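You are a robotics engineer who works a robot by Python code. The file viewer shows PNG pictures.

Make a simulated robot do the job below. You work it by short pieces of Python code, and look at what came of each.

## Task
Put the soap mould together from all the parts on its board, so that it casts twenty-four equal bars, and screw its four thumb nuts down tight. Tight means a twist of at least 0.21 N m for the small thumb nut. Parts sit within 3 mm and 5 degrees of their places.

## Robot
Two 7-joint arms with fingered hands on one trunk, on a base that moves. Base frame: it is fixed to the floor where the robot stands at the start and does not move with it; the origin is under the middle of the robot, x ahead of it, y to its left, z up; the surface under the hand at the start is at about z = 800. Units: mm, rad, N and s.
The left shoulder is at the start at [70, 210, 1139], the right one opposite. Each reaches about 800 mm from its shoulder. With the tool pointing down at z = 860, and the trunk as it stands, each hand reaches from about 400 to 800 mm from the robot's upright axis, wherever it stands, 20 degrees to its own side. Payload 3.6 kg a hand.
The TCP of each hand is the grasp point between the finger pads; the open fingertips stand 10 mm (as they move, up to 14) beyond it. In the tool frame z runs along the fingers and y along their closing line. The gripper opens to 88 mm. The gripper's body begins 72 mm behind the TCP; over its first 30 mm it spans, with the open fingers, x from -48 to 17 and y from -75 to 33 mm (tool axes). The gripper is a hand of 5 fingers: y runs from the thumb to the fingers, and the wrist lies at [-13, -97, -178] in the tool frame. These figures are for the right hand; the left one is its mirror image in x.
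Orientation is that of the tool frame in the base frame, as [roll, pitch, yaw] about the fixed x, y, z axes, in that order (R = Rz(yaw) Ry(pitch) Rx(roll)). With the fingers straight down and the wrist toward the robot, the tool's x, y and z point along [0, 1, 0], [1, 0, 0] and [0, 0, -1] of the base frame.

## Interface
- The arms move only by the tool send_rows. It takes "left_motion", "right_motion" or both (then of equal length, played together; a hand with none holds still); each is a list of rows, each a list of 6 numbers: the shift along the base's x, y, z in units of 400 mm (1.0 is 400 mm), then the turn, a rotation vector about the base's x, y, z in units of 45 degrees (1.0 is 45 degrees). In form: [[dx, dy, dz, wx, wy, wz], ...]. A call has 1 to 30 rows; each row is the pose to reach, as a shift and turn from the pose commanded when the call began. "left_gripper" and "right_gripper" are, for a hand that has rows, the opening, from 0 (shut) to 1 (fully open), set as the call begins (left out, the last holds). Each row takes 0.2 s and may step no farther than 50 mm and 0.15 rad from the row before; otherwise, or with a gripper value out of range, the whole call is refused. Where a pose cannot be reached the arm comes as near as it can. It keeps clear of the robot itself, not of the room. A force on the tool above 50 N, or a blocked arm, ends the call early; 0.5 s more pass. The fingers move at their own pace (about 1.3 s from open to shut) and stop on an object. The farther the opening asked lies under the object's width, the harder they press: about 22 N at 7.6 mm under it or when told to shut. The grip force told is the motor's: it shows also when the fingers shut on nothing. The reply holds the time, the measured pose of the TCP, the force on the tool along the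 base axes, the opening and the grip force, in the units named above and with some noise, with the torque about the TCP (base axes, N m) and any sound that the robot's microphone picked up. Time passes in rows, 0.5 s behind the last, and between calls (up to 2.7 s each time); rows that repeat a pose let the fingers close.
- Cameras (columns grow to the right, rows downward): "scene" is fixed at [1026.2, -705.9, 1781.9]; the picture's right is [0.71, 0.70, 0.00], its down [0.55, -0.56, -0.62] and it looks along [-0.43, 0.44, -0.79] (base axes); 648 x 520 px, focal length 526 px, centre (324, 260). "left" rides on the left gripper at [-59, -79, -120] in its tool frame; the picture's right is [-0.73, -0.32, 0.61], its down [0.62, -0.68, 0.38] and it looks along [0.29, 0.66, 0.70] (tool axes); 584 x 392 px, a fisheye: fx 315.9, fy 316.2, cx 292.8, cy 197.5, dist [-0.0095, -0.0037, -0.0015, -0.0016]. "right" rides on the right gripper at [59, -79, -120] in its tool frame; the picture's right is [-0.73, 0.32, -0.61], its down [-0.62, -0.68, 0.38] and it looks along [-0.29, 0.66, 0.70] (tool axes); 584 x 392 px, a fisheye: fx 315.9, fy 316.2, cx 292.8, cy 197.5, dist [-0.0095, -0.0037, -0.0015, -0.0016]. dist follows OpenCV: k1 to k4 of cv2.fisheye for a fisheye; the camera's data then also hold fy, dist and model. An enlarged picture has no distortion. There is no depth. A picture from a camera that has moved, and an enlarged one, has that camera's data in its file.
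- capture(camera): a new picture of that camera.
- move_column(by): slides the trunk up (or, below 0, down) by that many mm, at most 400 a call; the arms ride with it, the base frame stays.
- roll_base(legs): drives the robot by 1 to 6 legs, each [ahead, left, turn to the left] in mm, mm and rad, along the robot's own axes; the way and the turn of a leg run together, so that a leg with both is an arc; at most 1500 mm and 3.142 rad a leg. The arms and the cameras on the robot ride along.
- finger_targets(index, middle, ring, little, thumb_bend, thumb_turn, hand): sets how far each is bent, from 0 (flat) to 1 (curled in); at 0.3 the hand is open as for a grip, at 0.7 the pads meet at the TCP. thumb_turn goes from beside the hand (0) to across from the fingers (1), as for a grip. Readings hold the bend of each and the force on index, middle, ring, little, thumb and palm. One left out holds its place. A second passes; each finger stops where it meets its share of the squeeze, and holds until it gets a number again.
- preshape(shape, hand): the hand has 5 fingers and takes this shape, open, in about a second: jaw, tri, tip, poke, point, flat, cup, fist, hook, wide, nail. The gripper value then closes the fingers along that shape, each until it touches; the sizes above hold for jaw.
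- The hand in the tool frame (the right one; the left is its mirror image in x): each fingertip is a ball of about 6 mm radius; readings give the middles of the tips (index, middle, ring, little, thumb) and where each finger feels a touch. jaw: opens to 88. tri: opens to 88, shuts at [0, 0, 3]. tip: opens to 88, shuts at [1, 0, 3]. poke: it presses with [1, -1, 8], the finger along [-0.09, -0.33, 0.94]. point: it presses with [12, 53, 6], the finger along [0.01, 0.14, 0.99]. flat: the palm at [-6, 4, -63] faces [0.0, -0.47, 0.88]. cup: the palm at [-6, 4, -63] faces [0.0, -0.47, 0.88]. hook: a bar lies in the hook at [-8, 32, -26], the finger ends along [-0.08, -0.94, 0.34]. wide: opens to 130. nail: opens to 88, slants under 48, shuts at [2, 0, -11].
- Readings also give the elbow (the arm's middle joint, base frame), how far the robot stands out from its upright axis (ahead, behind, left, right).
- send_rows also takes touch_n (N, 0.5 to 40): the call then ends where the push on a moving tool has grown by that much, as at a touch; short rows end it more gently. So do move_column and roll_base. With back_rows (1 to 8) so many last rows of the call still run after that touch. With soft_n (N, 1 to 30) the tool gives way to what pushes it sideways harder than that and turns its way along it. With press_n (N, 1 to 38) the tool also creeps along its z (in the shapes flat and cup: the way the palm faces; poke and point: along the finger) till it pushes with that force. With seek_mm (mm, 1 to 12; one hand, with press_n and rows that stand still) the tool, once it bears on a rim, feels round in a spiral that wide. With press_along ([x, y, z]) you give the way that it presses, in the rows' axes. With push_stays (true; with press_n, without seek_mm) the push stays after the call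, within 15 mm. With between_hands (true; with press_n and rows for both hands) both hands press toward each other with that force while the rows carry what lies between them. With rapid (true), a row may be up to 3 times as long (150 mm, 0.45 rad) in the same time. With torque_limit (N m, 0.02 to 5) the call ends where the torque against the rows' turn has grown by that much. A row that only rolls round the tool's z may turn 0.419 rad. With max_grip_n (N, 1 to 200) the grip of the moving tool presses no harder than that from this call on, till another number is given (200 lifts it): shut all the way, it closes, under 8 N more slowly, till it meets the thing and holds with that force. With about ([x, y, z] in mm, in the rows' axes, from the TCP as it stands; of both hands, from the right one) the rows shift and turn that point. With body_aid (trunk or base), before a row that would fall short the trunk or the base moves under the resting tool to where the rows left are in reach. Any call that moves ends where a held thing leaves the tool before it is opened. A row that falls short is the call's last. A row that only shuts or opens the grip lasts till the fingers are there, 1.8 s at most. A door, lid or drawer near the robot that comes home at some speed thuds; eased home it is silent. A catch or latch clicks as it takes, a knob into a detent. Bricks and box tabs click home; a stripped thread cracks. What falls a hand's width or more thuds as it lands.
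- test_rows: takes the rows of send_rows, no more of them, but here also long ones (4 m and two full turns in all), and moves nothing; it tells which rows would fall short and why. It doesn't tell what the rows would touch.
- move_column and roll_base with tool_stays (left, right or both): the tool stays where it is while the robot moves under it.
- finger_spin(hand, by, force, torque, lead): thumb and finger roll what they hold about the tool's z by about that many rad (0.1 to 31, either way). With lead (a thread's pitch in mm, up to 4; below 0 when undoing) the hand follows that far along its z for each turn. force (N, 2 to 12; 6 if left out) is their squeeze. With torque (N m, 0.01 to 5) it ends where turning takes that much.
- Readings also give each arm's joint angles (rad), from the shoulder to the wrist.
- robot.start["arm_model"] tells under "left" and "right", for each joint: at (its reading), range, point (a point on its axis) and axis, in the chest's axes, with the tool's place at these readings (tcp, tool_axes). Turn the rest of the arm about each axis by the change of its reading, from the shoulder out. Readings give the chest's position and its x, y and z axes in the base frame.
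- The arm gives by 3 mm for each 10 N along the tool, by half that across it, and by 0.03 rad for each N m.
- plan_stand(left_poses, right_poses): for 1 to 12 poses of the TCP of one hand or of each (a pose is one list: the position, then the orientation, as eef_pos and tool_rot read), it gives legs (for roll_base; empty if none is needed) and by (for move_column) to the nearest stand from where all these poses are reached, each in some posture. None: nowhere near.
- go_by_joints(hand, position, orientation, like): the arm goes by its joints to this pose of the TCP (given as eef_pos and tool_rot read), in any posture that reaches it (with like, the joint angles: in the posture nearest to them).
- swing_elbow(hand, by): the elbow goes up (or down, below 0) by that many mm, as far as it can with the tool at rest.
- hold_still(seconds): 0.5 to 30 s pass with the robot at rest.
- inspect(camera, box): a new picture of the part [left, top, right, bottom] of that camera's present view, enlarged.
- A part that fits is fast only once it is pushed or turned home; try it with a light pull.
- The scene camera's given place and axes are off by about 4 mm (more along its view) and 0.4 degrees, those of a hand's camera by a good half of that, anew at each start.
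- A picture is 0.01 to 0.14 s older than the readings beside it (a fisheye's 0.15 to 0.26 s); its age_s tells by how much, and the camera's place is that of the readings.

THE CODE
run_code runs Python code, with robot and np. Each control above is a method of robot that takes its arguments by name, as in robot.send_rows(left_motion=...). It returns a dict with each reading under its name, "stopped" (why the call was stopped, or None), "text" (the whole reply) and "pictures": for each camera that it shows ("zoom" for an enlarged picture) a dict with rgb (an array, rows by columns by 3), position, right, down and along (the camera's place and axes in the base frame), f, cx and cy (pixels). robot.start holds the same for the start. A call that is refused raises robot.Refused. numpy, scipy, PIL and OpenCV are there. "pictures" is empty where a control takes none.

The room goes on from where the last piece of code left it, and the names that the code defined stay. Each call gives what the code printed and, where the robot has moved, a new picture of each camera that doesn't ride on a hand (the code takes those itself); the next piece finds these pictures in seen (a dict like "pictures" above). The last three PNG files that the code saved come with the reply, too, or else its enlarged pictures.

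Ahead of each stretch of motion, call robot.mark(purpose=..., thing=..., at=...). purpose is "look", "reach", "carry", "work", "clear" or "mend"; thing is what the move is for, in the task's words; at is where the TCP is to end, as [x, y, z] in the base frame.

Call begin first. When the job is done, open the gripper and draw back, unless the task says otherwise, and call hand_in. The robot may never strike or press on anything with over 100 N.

Request:
begin()

```text
The code runs in /workdir/runs/start0.
time_s: 0.0
left_eef_pos: [568.6, -15.6, 1055.2]
left_tool_rot: [-3.139, -0.002, 1.572]
left_force: [-0.5, 0.1, 0.0]
left_wrist_torque: [0.0, -0.02, -0.01]
left_width: 87.6
left_finger_force: 0.2
left_shape: jaw
left_bend: [0.3, 0.3, 0.3, 0.3, 0.3, 0.97]
left_finger forces: [0.0, 0.0, 0.0, 0.0, 0.0, 0.0]
left_fingertips: [[-4.6, 48.6, 1.8], [9.1, 49.3, 3.3], [22.8, 49.6, 0.5], [36.0, 48.7, -15.8], [0.3, -50.2, 0.8]]
left_joint angles: [1.861, 0.29, -1.639, 1.583, 1.222, -1.412, 1.333]
left_elbow: [360.5, 272.1, 1223.1]
right_eef_pos: [410.3, -393.4, 1136.9]
right_tool_rot: [-3.14, -0.002, 1.571]
right_force: [0.0, -0.4, 0.3]
right_wrist_torque: [0.01, -0.01, -0.04]
right_width: 87.8
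right_finger_force: 0.1
right_shape: jaw
right_bend: [0.3, 0.3, 0.3, 0.3, 0.3, 0.97]
right_finger forces: [0.0, 0.0, 0.1, 0.0, 0.0, 0.1]
right_fingertips: [[4.9, 48.8, 2.1], [-9.0, 50.6, 2.5], [-23.2, 50.5, 0.5], [-36.1, 47.9, -16.6], [0.5, -50.0, 1.3]]
right_joint angles: [0.485, 2.025, -0.152, 2.065, 1.847, -1.089, 0.428]
right_elbow: [36.2, -486.6, 1269.2]
trunk travel left (down, up): [-675.0, 265.0]
robot x, y, heading: [-0.1, 0.7, -0.0]
stands out: [632.0, 267.0, 329.0, 564.0]
chest position: [2.6, -1.8, 1137.7]
chest axes: [[1.0, 0.0, -0.0023], [0.0, 1.0, 0.0014], [0.0023, -0.0014, 1.0]]
at 0 s; pictures: scene
```

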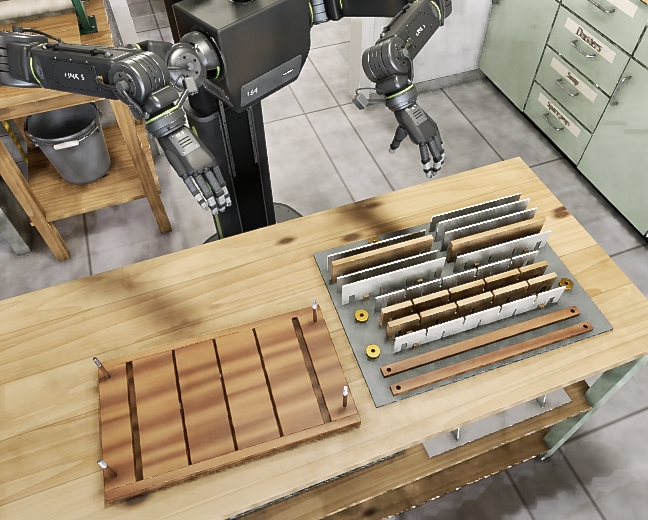

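```python
from PIL import Image
import pickle, json
print({k:(v if k not in('pictures','text') else '') for k,v in robot.start.items()})
def save(p,name):
    Image.fromarray(p['rgb']).save(name)
def meta(p): return {k:v for k,v in p.items() if k!='rgb'}
r=robot.inspect(camera='scene',box=[300,180,624,420]); z1=r['pictures']['zoom']; save(z1,'z1.png'); print(meta(z1), z1['rgb'].shape)
r=robot.inspect(camera='scene',box=[80,280,380,520]); z2=r['pictures']['zoom']; save(z2,'z2.png')
r=robot.capture(camera='left'); print(r['text']); l0=r['pictures']['left']; save(l0,'l0.png'); print(meta(l0))
```

```text
{'stopped': None, 'text': '', 'time_s': 0.0, 'left_eef_pos': [568.6, -15.6, 1055.2], 'left_tool_rot': [-3.139, -0.002, 1.572], 'left_force': [-0.5, 0.1, 0.0], 'left_wrist_torque': [0.0, -0.02, -0.01], 'left_width': 87.6, 'left_finger_force': 0.2, 'left_shape': 'jaw', 'left_bend': [0.3, 0.3, 0.3, 0.3, 0.3, 0.97], 'left_finger forces': [0.0, 0.0, 0.0, 0.0, 0.0, 0.0], 'left_fingertips': [[-4.6, 48.6, 1.8], [9.1, 49.3, 3.3], [22.8, 49.6, 0.5], [36.0, 48.7, -15.8], [0.3, -50.2, 0.8]], 'left_joint angles': [1.861, 0.29, -1.639, 1.583, 1.222, -1.412, 1.333], 'left_elbow': [360.5, 272.1, 1223.1], 'right_eef_pos': [410.3, -393.4, 1136.9], 'right_tool_rot': [-3.14, -0.002, 1.571], 'right_force': [0.0, -0.4, 0.3], 'right_wrist_torque': [0.01, -0.01, -0.04], 'right_width': 87.8, 'right_finger_force': 0.1, 'right_shape': 'jaw', 'right_bend': [0.3, 0.3, 0.3, 0.3, 0.3, 0.97], 'right_finger forces': [0.0, 0.0, 0.1, 0.0, 0.0, 0.1], 'right_fingertips': [[4.9, 48.8, 2.1], [-9.0, 50.6, 2.5], [-23.2, 50.5, 0.5], [-36.1, 47.9, -16.6], [0.5, -50.0, 1.3]], 'right_joint angles': [0.485, 2.025, -0.152, 2.065, 1.847, -1.089, 0.428], 'right_elbow': [36.2, -486.6, 1269.2], 'trunk travel left (down, up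)': [-675.0, 265.0], 'robot x, y, heading': [-0.1, 0.7, -0.0], 'stands out': [632.0, 267.0, 329.0, 564.0], 'chest position': [2.6, -1.8, 1137.7], 'chest axes': [[1.0, 0.0, -0.0023], [0.0, 1.0, 0.0014], [0.0023, -0.0014, 1.0]], 'pictures': '', 'arm_model': {'left': {'at': [1.86017, 0.2899, -1.63799, 1.58354, 1.22243, -1.41197, 1.33413], 'range': [[-1.15192, 2.96706], [-0.40143, 2.56563], [-2.56563, 2.56563], [0.03491, 2.51327], [-2.86234, 2.86234], [-1.41372, 1.41372], [-3.00197, 3.00197]], 'point': [[67.4, 143.9, 0.1], [67.4, 211.9, 0.0], [151.8, 238.2, 25.3], [357.4, 271.8, 85.0], [410.4, 190.4, 94.5], [466.0, 0.3, 97.5], [499.2, 0.3, 53.7]], 'axis': [[0.0, -1.0, 0.0014], [-0.2876, 0.0013, 0.9577], [-0.9178, -0.2862, -0.2752], [0.2686, 0.063, -0.9612], [-0.2807, 0.9597, -0.0155], [-0.7744, -0.236, -0.5871], [-0.6043, 0.0009, 0.7968]], 'slides': [False, False, False, False, False, False, False], 'tcp': [563.4, -12.5, -80.0], 'tool_axes': [[-0.0007, 1.0, -0.0016], [1.0, 0.0007, 0.0031], [0.0031, -0.0016, -1.0]]}, 'right': {'at': [0.48555, 2.02423, -0.15237, 2.06472, 1.84743, -1.08891, 0.42691], 'range': [[-1.15192, 2.96706], [-0.40143, 2.56563], [-2.56563, 2.56563], [0.03491, 2.51327], [-2.86234, 2.86234], [-1.41372, 1.41372], [-3.00197, 3.00197]], 'point': [[67.4, -140.8, 0.5], [67.4, -208.7, 0.6], [48.5, -291.4, 36.3], [31.7, -486.2, 129.7], [125.3, -475.9, 155.3], [307.9, -403.0, 178.7], [341.2, -403.1, 134.8]], 'axis': [[0.0, -1.0, 0.0014], [-0.8833, -0.0006, -0.4687], [-0.2054, -0.8984, 0.3883], [-0.2824, 0.4342, 0.8554], [0.9224, 0.3678, 0.1178], [0.3306, -0.9096, 0.2517], [0.6044, -0.0007, -0.7966]], 'slides': [False, False, False, False, False, False, False], 'tcp': [405.4, -390.6, 1.1], 'tool_axes': [[-0.0007, 1.0, -0.0015], [1.0, 0.0007, 0.0033], [0.0033, -0.0015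, -1.0]]}}}
{'position': array([1026.2, -705.9, 1781.9]), 'right': array([0.7113, 0.7029, 0.    ]), 'down': array([ 0.5542, -0.5608, -0.6152]), 'along': array([-0.4324,  0.4375, -0.7884]), 'f': 1051.9, 'cx': 48.0, 'cy': 180.0, 'age_s': 0.055} (520, 648, 3)
taken
{'position': array([ 489.3,  -74.2, 1175.4]), 'right': array([-0.3229, -0.7254, -0.6079]), 'down': array([-0.6819,  0.6237, -0.3821]), 'along': array([ 0.6564,  0.2912, -0.696 ]), 'f': 315.9, 'cx': 292.8, 'cy': 197.5, 'fy': 316.2, 'dist': array([-0.0095, -0.0037, -0.0015, -0.0016]), 'model': 'fisheye', 'age_s': 0.193}
at 0 s; pictures: z1.png, z2.png, l0.png
```

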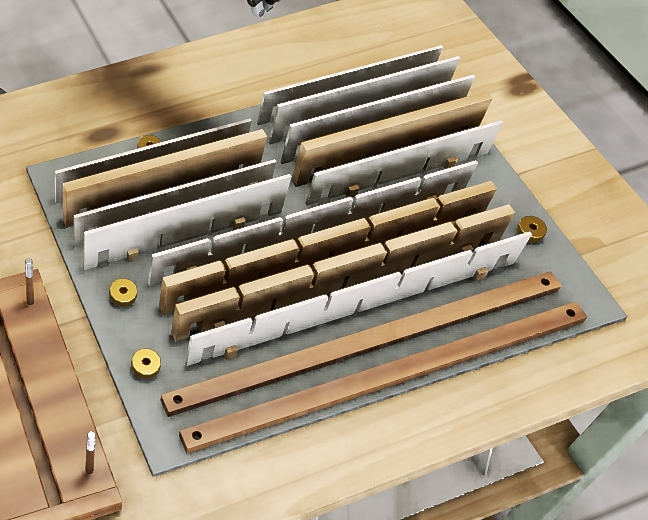

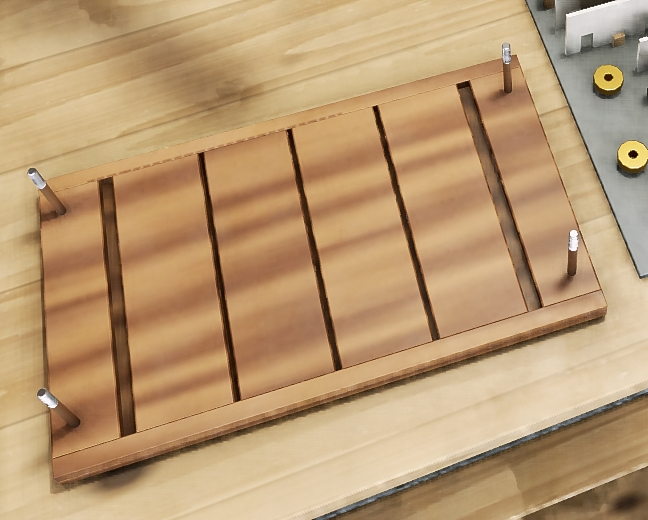

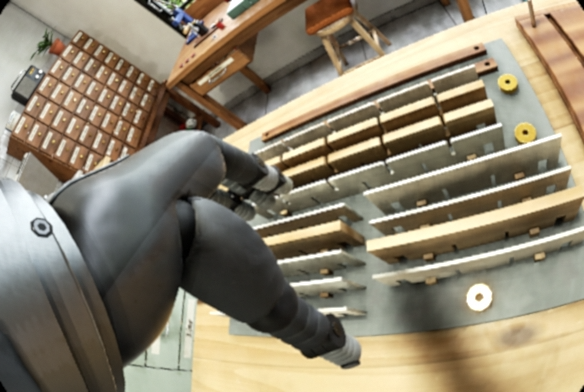

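```python
def insp(cam,box,name=None):
    r=robot.inspect(camera=cam,box=box); z=r['pictures']['zoom']
    if name: save(z,name)
    return z
za=insp('scene',[320,220,460,332],'za.png')
zb=insp('scene',[420,185,560,297],'zb.png')
zc=insp('scene',[360,270,500,382],'zc.png')
```

```text
at 0 s; pictures: za.png, zb.png, zc.png
```

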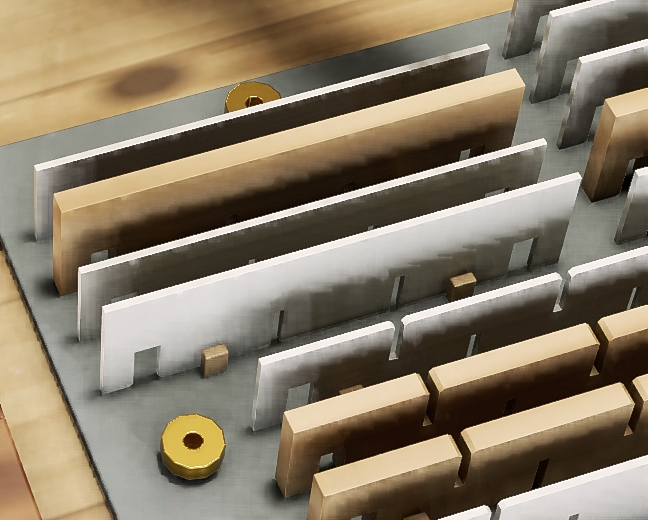

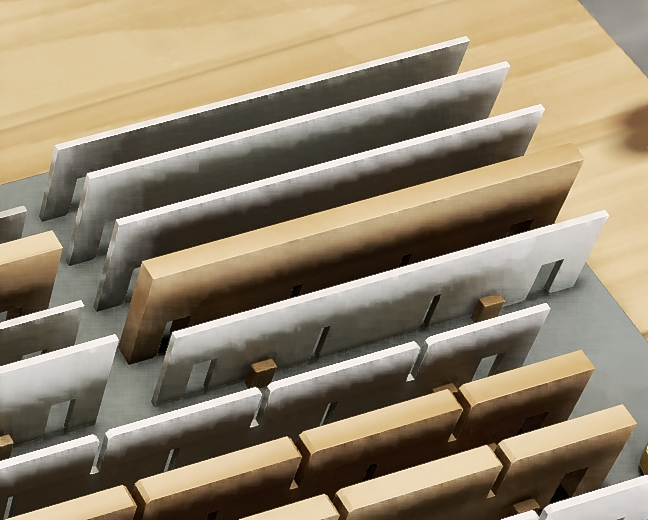

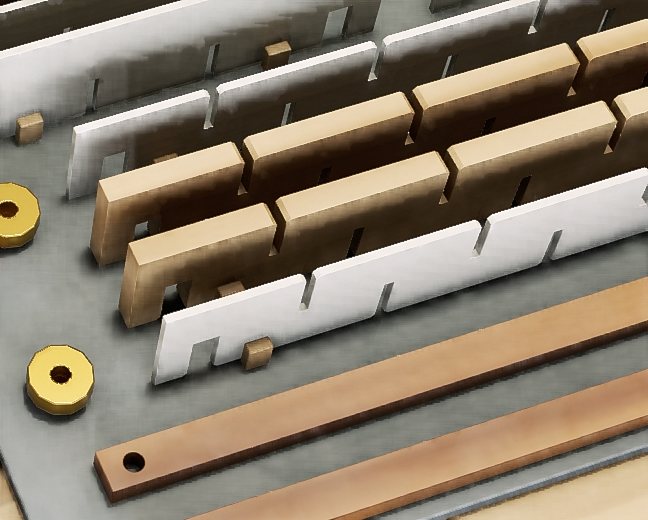

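```python
zd=insp('scene',[470,240,610,352],'zd.png')
l1=insp('left',[240,30,584,330],'l1.png')
r0=robot.capture(camera='right')['pictures']['right']; save(r0,'r0.png')
print(meta(l1),l1['rgb'].shape)
```

```text
{'position': array([ 489.3,  -74.2, 1175.4]), 'right': array([-0.3229, -0.7254, -0.6079]), 'down': array([-0.6819,  0.6237, -0.3821]), 'along': array([ 0.6564,  0.2912, -0.696 ]), 'f': 317.7, 'cx': 59.4, 'cy': 332.7, 'age_s': 0.193} (584, 584, 3)
at 0 s; pictures: zd.png, l1.png, r0.png
```

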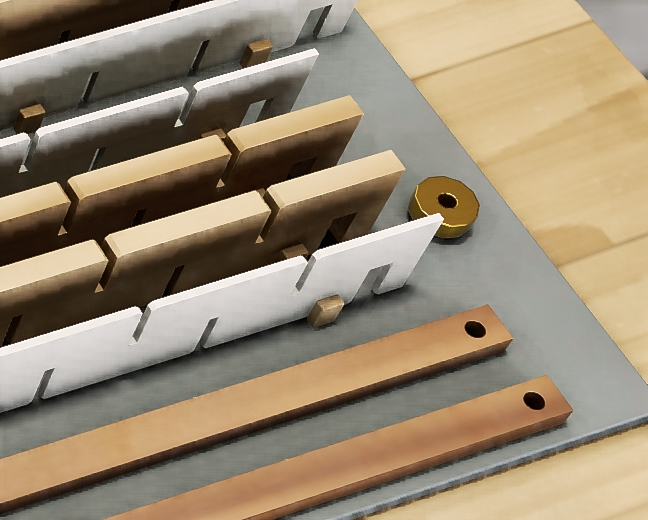

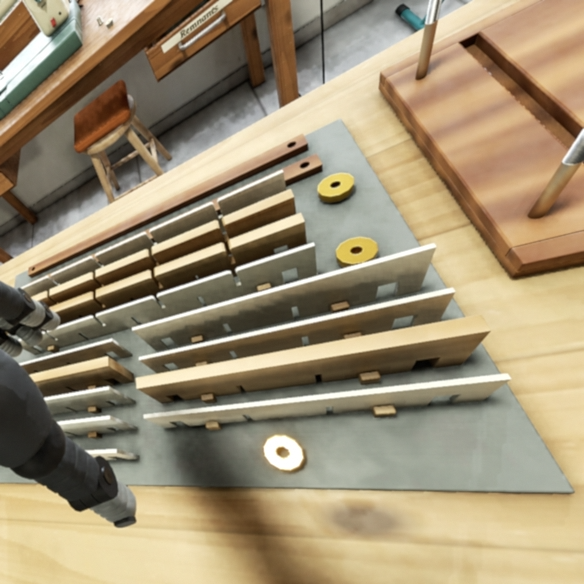

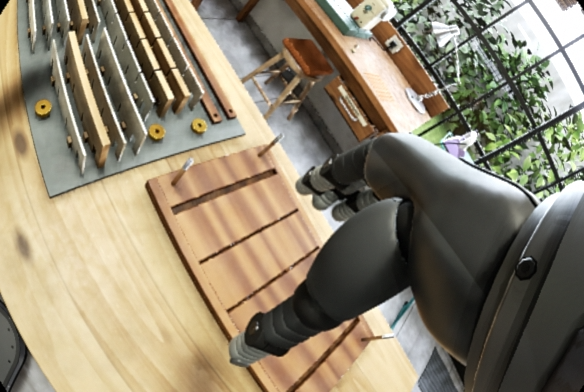

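```python
import cv2
def ray(p,u,v):
    if p.get('model')=='fisheye':
        K=np.array([[p['f'],0,p['cx']],[0,p['fy'],p['cy']],[0,0,1.]])
        x,y=cv2.fisheye.undistortPoints(np.array([[[u,v]]],float),K,np.array(p['dist'],float))[0,0]
    else:
        x=(u-p['cx'])/p['f']; y=(v-p['cy'])/p['f']
    d=np.array(p['along'])+x*np.array(p['right'])+y*np.array(p['down'])
    return np.array(p['position'],float),d/np.linalg.norm(d)
def onz(p,u,v,z):
    o,d=ray(p,u,v); return o+d*(z-o[2])/d[2]
def proj(p,X):
    X=np.atleast_2d(np.array(X,float))-np.array(p['position'])
    c=np.stack([X@np.array(p['right']),X@np.array(p['down']),X@np.array(p['along'])],1)
    if p.get('model')=='fisheye':
        r=np.hypot(c[:,0],c[:,1]); th=np.arctan2(r,c[:,2]); k=p['dist']
        td=th*(1+k[0]*th**2+k[1]*th**4+k[2]*th**6+k[3]*th**8)
        return np.stack([p['cx']+p['f']*td*c[:,0]/r,p['cy']+p['fy']*td*c[:,1]/r],1)
    return np.stack([p['cx']+p['f']*c[:,0]/c[:,2],p['cy']+p['f']*c[:,1]/c[:,2]],1)
def tri(*obs):
    A=np.zeros((3,3));b=np.zeros(3);rs=[]
    for p,u,v in obs:
        o,d=ray(p,u,v);M=np.eye(3)-np.outer(d,d);A+=M;b+=M@o;rs.append((M,o))
    X=np.linalg.solve(A,b);return X,[round(float(np.linalg.norm(M@(X-o))),1) for M,o in rs]
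np.set_printoptions(precision=1,suppress=True,linewidth=160)
# board corners
for nm,(u,v) in dict(c1=(27,167),c2=(155,474),c3=(627,318)).items(): print(nm,onz(z1,u,v,802))
print('nut1',tri((z1,123,290),(l1,357,249)))
print('nut2',tri((z1,146,360),(l1,336,185)))
print('nut0',tri((za,252,101),(l1,284,452)))
print('corner',tri((z1,27,167),(l1,573,491)))
print('corner',tri((z1,155,472),(l1,341,120)))
for nm,o in dict(a=((za,35,166),(l1,510,377)),b=((za,488,46),(l1,144,417)),c=((za,102,308),(l1,435,245)),d=((za,579,175),(l1,133,329)),e=((za,79,269),(l1,454,290)),f=((za,546,141),(l1,139,359))).items(): print(nm,tri(*o))
print('stud base',tri((z2,508,92),(l1,537,213)),tri((z2,572,274),(l1,421,77)))
r1=insp('right',[20,0,260,200],'r1.png')
r2=insp('right',[130,110,330,310],'r2.png')
l2=insp('left',[350,150,584,330],'l2.png')
```

```text
c1 [ 457.1 -165.8  802. ]
c2 [ 816.9 -346.5  802. ]
c3 [1062.1  140.6  802. ]
nut1 (array([ 656.4, -232.7,  827.8]), [10.1, 10.1])
nut2 (array([ 728.5, -277.9,  825.9]), [10.5, 10.5])
nut0 (array([543.7, -63.6, 831.1]), [10.5, 10.5])
corner (array([ 458.1, -178.2,  819. ]), [9.0, 9.0])
corner (array([ 808.6, -355.5,  808.4]), [11.6, 11.6])
a (array([ 516.2, -191.1,  872.5]), [9.1, 9.1])
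b (array([623.5,  21.4, 862.3]), [10.8, 10.8])
c (array([ 600.5, -234.5,  881. ]), [9.2, 9.2])
d (array([710. , -23.4, 875.4]), [10.8, 10.8])
e (array([ 572.3, -219.8,  870. ]), [9.3, 9.3])
f (array([681.5,  -7.8, 862.7]), [10.8, 10.8])
stud base (array([ 598. , -312.3,  829.2]), [9.6, 9.6]) (array([ 768.7, -403.6,  825.3]), [10.2, 10.2])
at 0 s; pictures: r1.png, r2.png, l2.png
```

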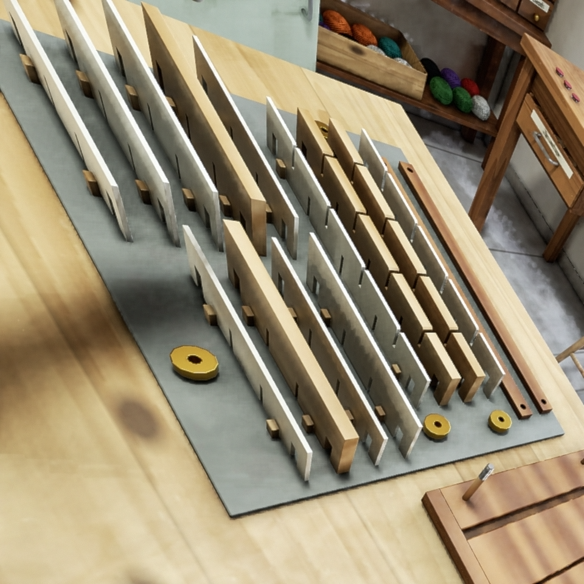

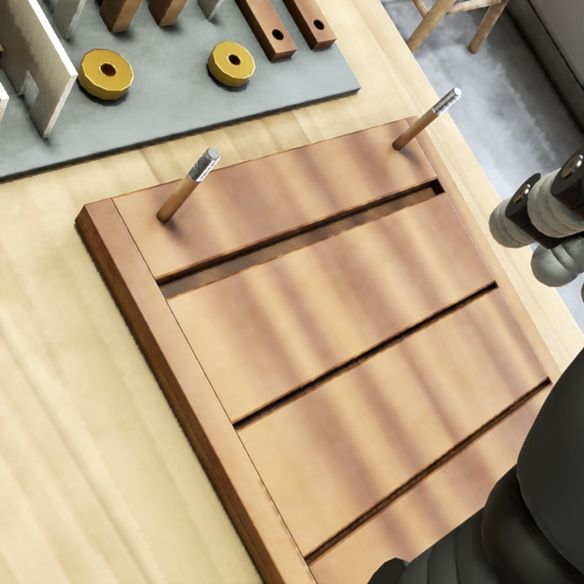

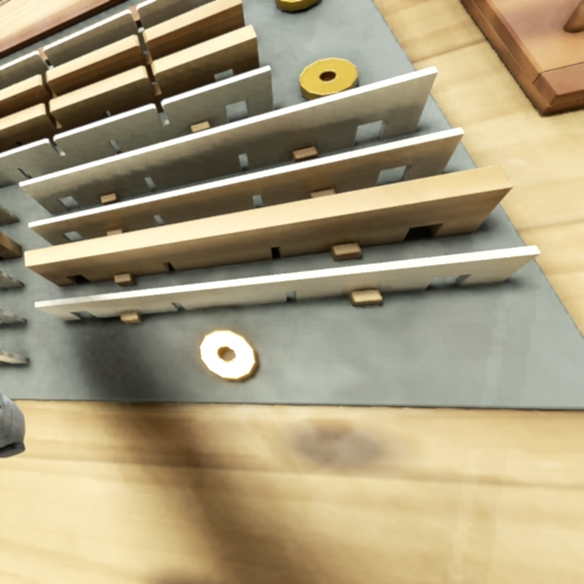

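```python
import time
def mosaic(box,S=6):
    x0,y0,x1,y1=box
    W,H=int((x1-x0)*S),int((y1-y0)*S)
    out=np.zeros((H,W,3),np.float32); wt=np.zeros((H,W,1),np.float32)
    F=525.95*S; CX=(324-x0)*S; CY=(260-y0)*S
    nx=max(1,int(np.ceil((x1-x0-108)/100))+1); ny=max(1,int(np.ceil((y1-y0-86)/80))+1)
    for xa in np.linspace(x0,max(x0,x1-108),nx):
        for ya in np.linspace(y0,max(y0,y1-86),ny):
            xa=int(round(xa)); ya=int(round(ya))
            z=insp('scene',[xa,ya,xa+108,ya+86])
            s=F/z['f']; M=np.array([[s,0,CX-s*z['cx']],[0,s,CY-s*z['cy']]])
            h,w=z['rgb'].shape[:2]
            ww=np.minimum(np.minimum(np.arange(w),np.arange(w)[::-1])[None,:],np.minimum(np.arange(h),np.arange(h)[::-1])[:,None]).clip(0,30).astype(np.float32)+.01
            a=cv2.warpAffine(z['rgb'].astype(np.float32),M,(W,H),borderMode=cv2.BORDER_REPLICATE); b=cv2.warpAffine(ww,M,(W,H))[...,None]
            out+=a*b; wt+=b
    p=dict(z); p.update(rgb=(out/np.maximum(wt,1e-6)).clip(0,255).astype(np.uint8),f=F,cx=CX,cy=CY)
    return p
t=time.time()
z=insp('scene',[300,200,408,286]); print(meta(z),time.time()-t)
S0=mosaic([80,180,620,520]); print(S0['rgb'].shape,time.time()-t)
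def crop(p,box,name,sc=1,tick=50,lines=None,pts=None):
    x0,y0,x1,y1=[int(round(b)) for b in box]
    M=np.array([[sc,0,-x0*sc],[0,sc,-y0*sc]],float)
    im=cv2.warpAffine(p['rgb'],M,(int((x1-x0)*sc),int((y1-y0)*sc)),flags=cv2.INTER_CUBIC).copy()
    if lines is not None:
        for L in lines:
            L=np.array(L,float)
            Q=np.concatenate([np.linspace(L[i],L[i+1],12) for i in range(len(L)-1)])
            q=(proj(p,Q)-[x0,y0])*sc
            if np.abs(q).max()<2e4: cv2.polylines(im,[np.round(q*16).astype(np.int32)],False,(0,255,0),1,cv2.LINE_AA,4)
    if pts is not None:
        for q in (proj(p,pts)-[x0,y0])*sc:
            if np.abs(q).max()<2e4: cv2.circle(im,tuple(np.round(q*16).astype(int).tolist()),40,(255,0,0),1,cv2.LINE_AA,4)
    if tick:
        for x in range((x0//tick+1)*tick,x1,tick):
            X=int((x-x0)*sc); cv2.line(im,(X,0),(X,8),(255,0,0),1); cv2.putText(im,str(x),(X-14,20),0,.38,(255,0,0),1)
        for y in range((y0//tick+1)*tick,y1,tick):
            Y=int((y-y0)*sc); cv2.line(im,(0,Y),(8,Y),(255,0,0),1); cv2.putText(im,str(y),(10,Y+4),0,.38,(255,0,0),1)
    Image.fromarray(im).save(name)
crop(S0,[1380,200,2380,1100],'a.png',tick=100)
crop(S0,[2050,0,3050,900],'b.png',tick=100)
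crop(S0,[1600,600,2600,1400],'c.png',tick=100)
```

```text
{'position': array([1026.2, -705.9, 1781.9]), 'right': array([0.7, 0.7, 0. ]), 'down': array([ 0.6, -0.6, -0.6]), 'along': array([-0.4,  0.4, -0.8]), 'f': 3155.6, 'cx': 144.0, 'cy': 362.0, 'age_s': 0.055} 0.725823163986206
(2040, 3240, 3) 23.4013352394104
at 0 s; pictures: a.png, b.png, c.png
```

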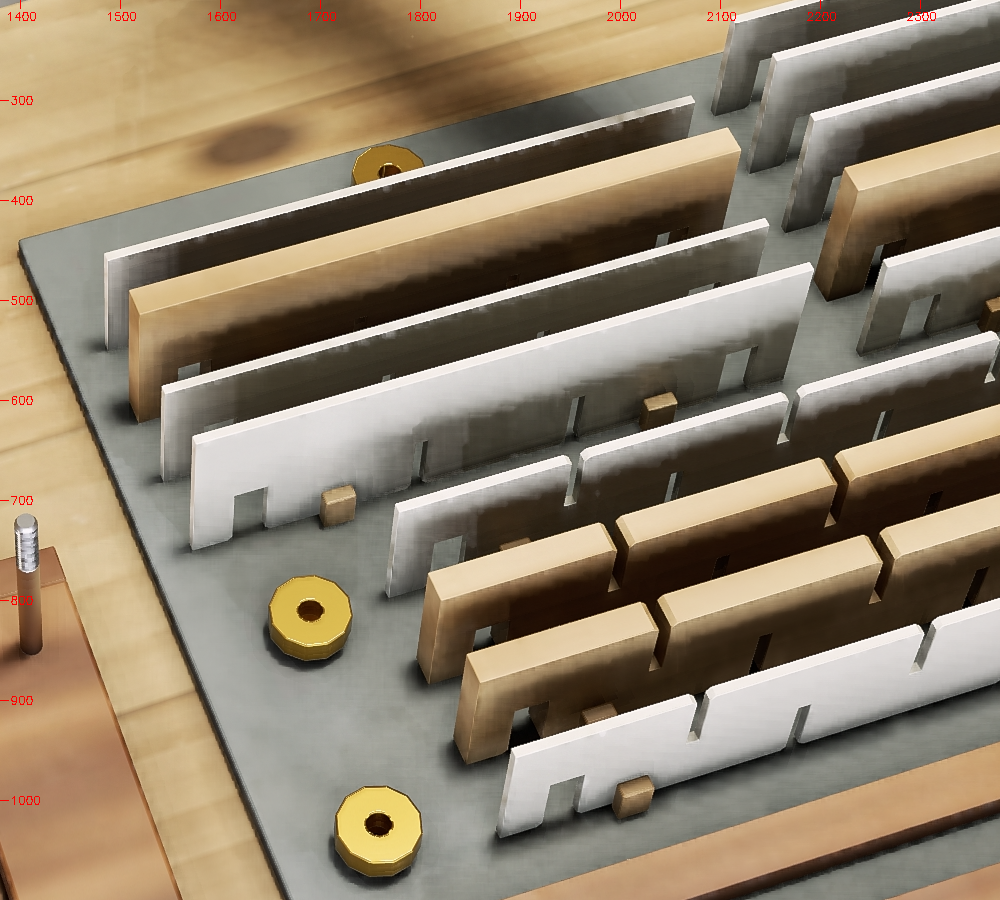

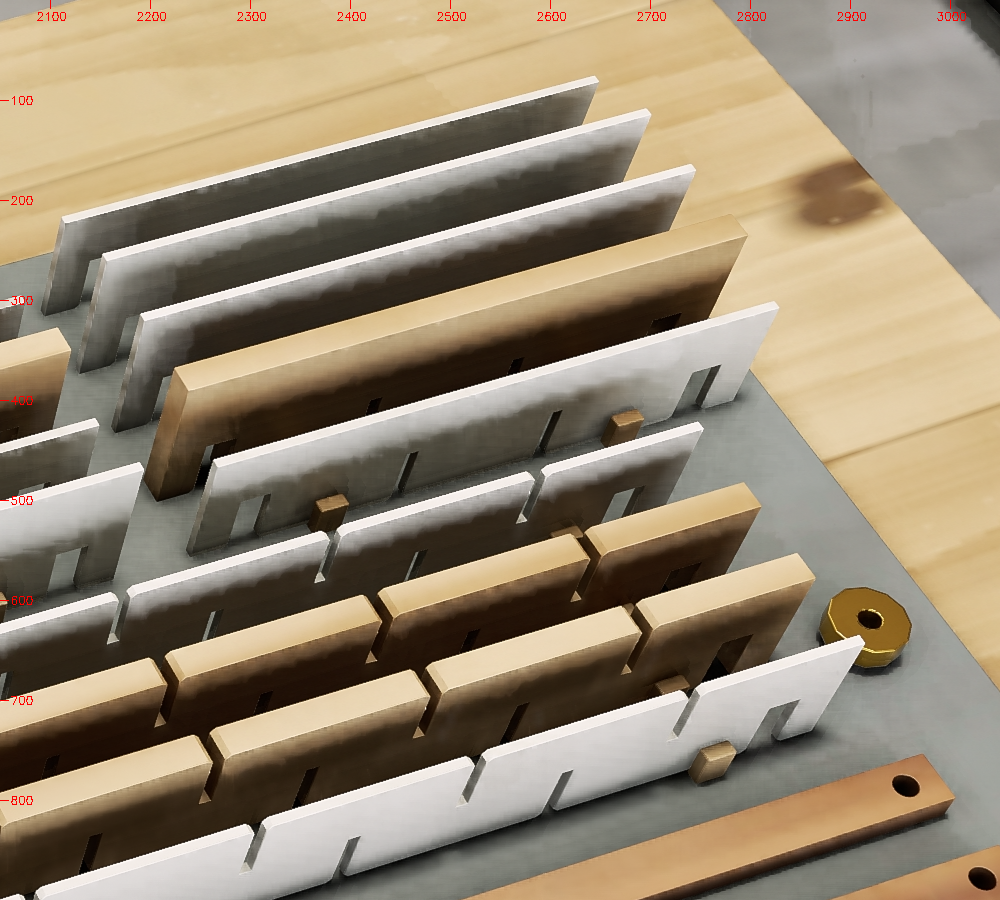

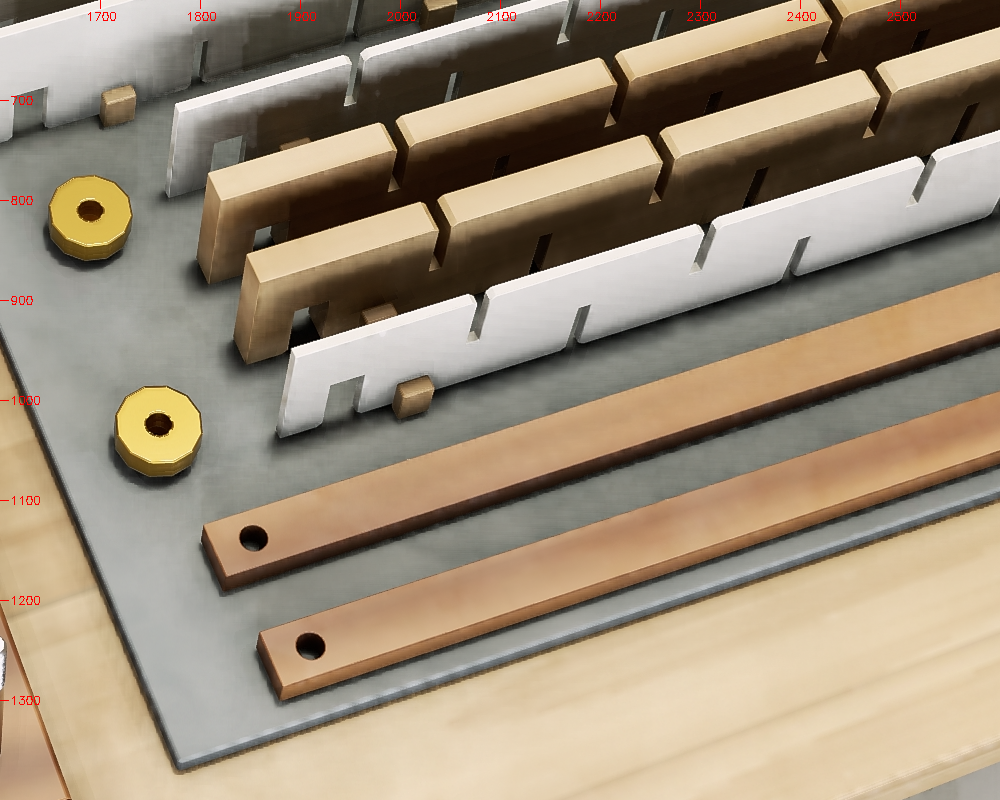

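```python
crop(S0,[800,680,1800,1580],'a.png',tick=100)
crop(S0,[40,950,1040,1990],'b.png',tick=100)
crop(S0,[2400,450,3240,1150],'c.png',tick=100)
```

```text
at 0 s; pictures: a.png, b.png, c.png
```

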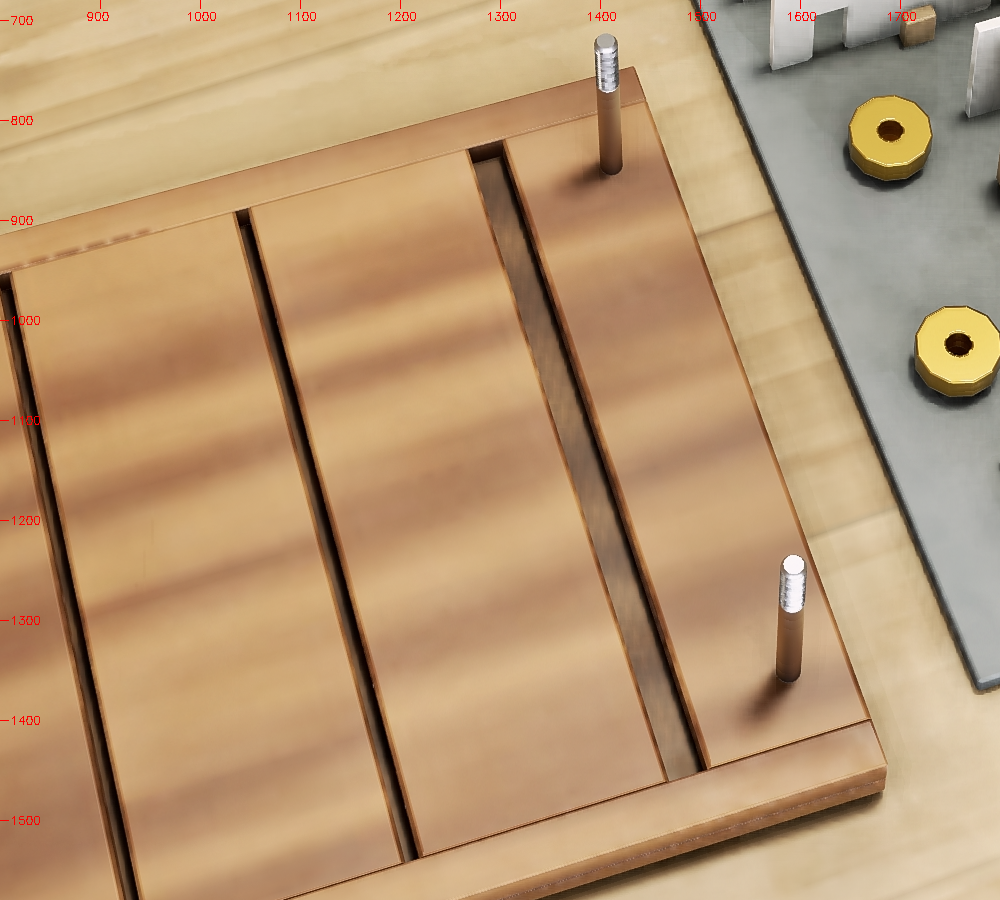

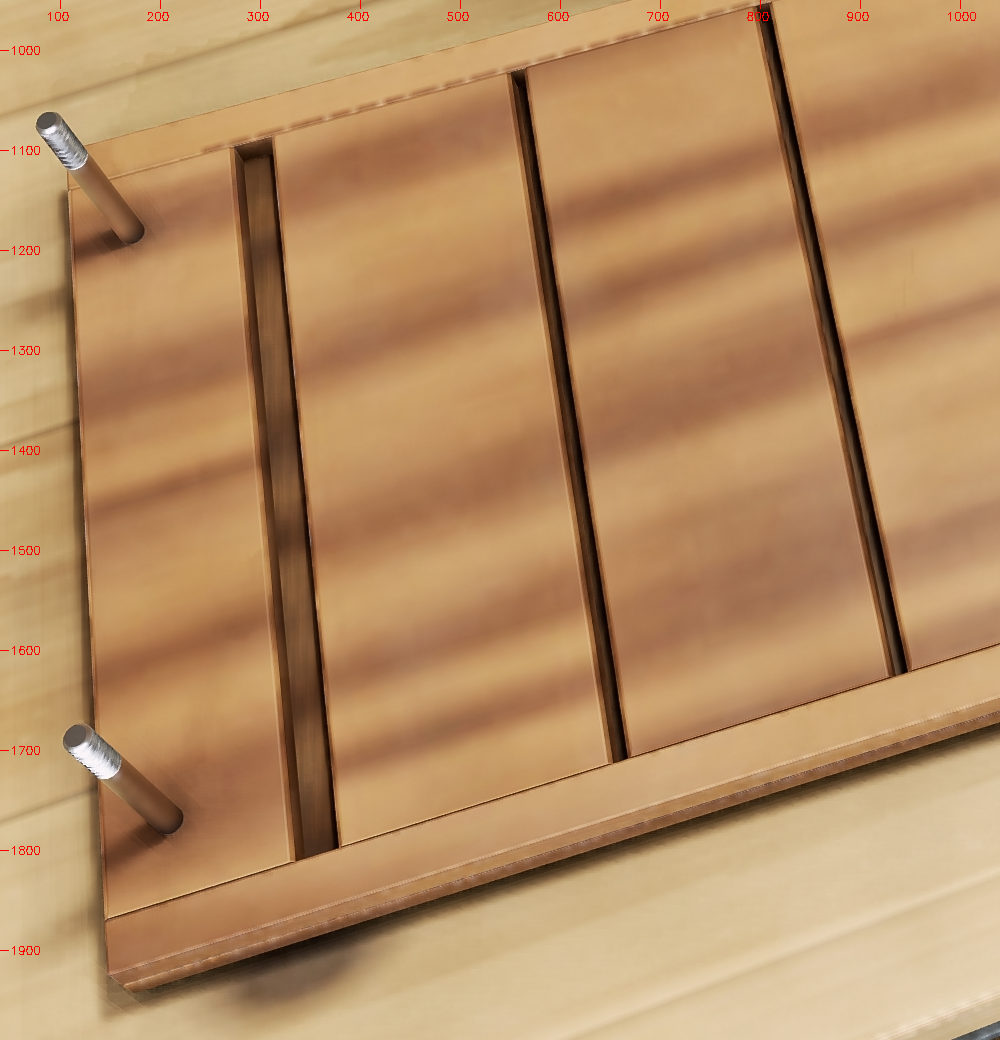

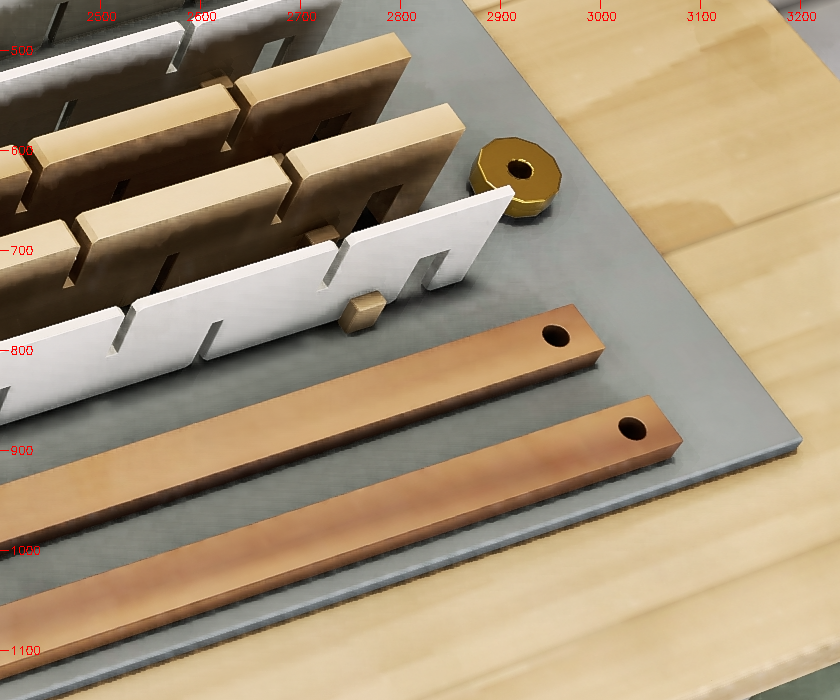

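```python
def vcam(p,target,f,W,H,up=(0,0,1)):
    a=np.array(target,float)-p['position'];a/=np.linalg.norm(a)
    r=np.cross(a,up);r/=np.linalg.norm(r);d=np.cross(a,r)
    return dict(position=np.array(p['position']),along=a,right=r,down=d,f=f,cx=W/2,cy=H/2,W=W,H=H)
def Rm(p):
    R=np.array([p['right'],p['down'],p['along']],float);U,s,V=np.linalg.svd(R);return U@V
def Km(p): return np.array([[p['f'],0,p['cx']],[0,p['f'],p['cy']],[0,0,1.]])
def hmosaic(cam,boxes,target,f,W,H,up=(0,0,1)):
    out=np.zeros((H,W,3),np.float32); wt=np.zeros((H,W,1),np.float32);V=None
    for b in boxes:
        z=insp(cam,b)
        if V is None: V=vcam(z,target,f,W,H,up); V['src']=meta(z)
        Hm=Km(V)@Rm(V)@Rm(z).T@np.linalg.inv(Km(z))
        h,w=z['rgb'].shape[:2]
        ww=np.minimum(np.minimum(np.arange(w),np.arange(w)[::-1])[None,:],np.minimum(np.arange(h),np.arange(h)[::-1])[:,None]).clip(0,40).astype(np.float32)**2+.01
        a=cv2.warpPerspective(z['rgb'].astype(np.float32),Hm,(W,H),borderMode=cv2.BORDER_REPLICATE); bb=cv2.warpPerspective(ww,Hm,(W,H))[...,None]
        out+=a*bb; wt+=bb
    V['rgb']=(out/np.maximum(wt,1e-6)).clip(0,255).astype(np.uint8);return V
def grid(box,w=110,h=90,ov=10):
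    x0,y0,x1,y1=box
    xs=np.linspace(x0,max(x0,x1-w),max(1,int(np.ceil((x1-x0-w)/(w-ov)))+1)); ys=np.linspace(y0,max(y0,y1-h),max(1,int(np.ceil((y1-y0-h)/(h-ov)))+1))
    return [[int(x),int(y),int(x)+w,int(y)+h] for x in xs for y in ys]
L0=hmosaic('left',grid([245,0,584,345]),[640,-150,830],1000,1800,1300,up=(0.89,-0.45,0))
R0=hmosaic('right',grid([15,0,400,392]),[650,-300,820],1100,2400,1500,up=(0.89,-0.45,0))
crop(L0,[0,0,1800,1300],'a.png',.6,100);crop(R0,[0,0,2400,1500],'b.png',.5,100)
```

```text
at 0 s; pictures: a.png, b.png
```

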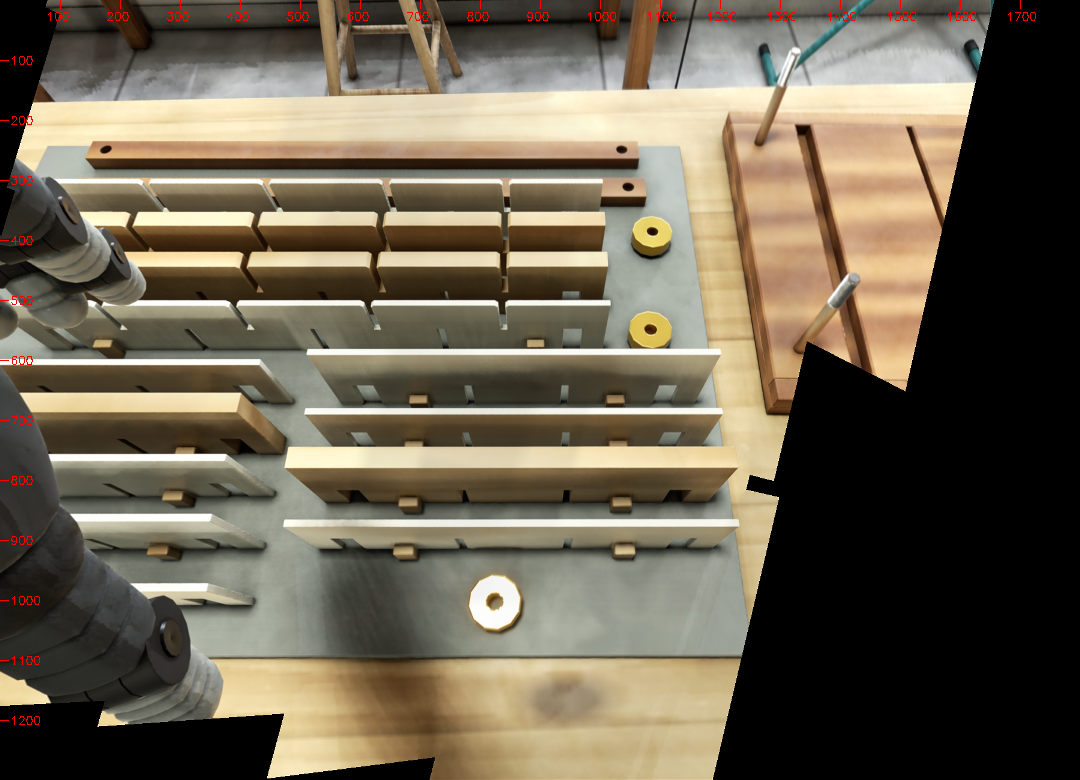

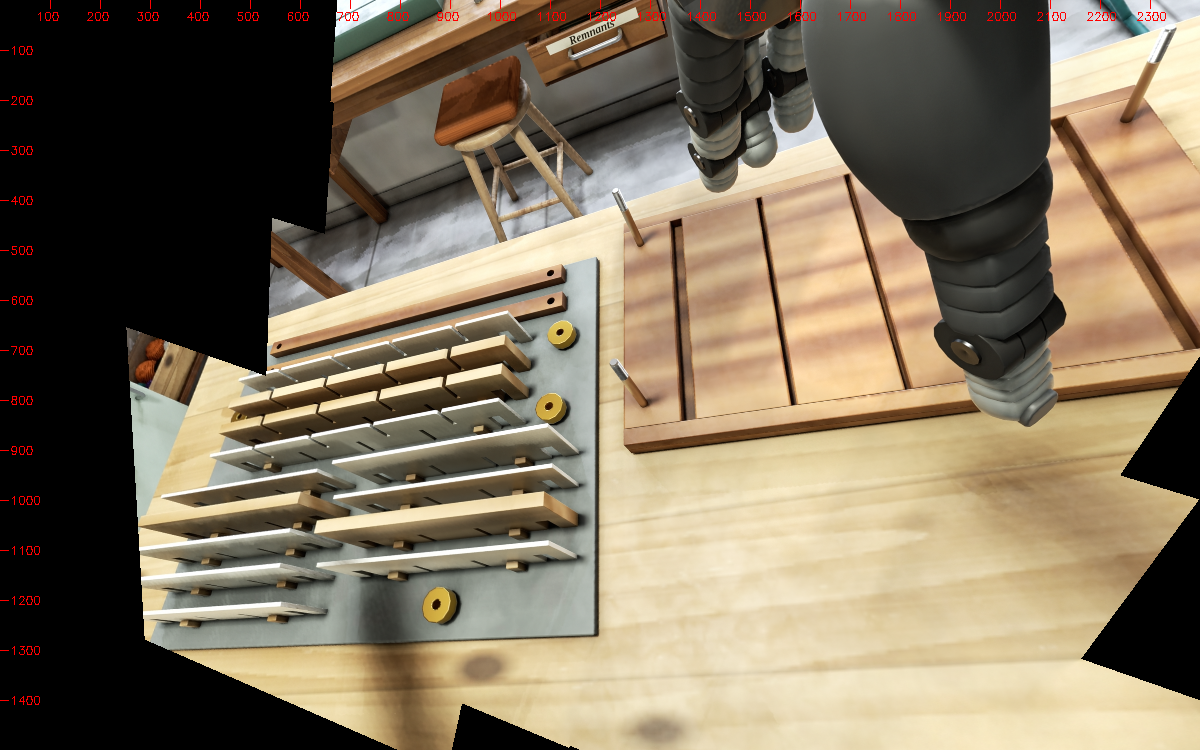

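```python
crop(L0,[450,20,1550,1120],'a.png',1,100);crop(R0,[500,350,1600,1350],'b.png',1,100);crop(R0,[1400,0,2400,900],'c.png',1,100)
```

```text
at 0 s; pictures: a.png, b.png, c.png
```

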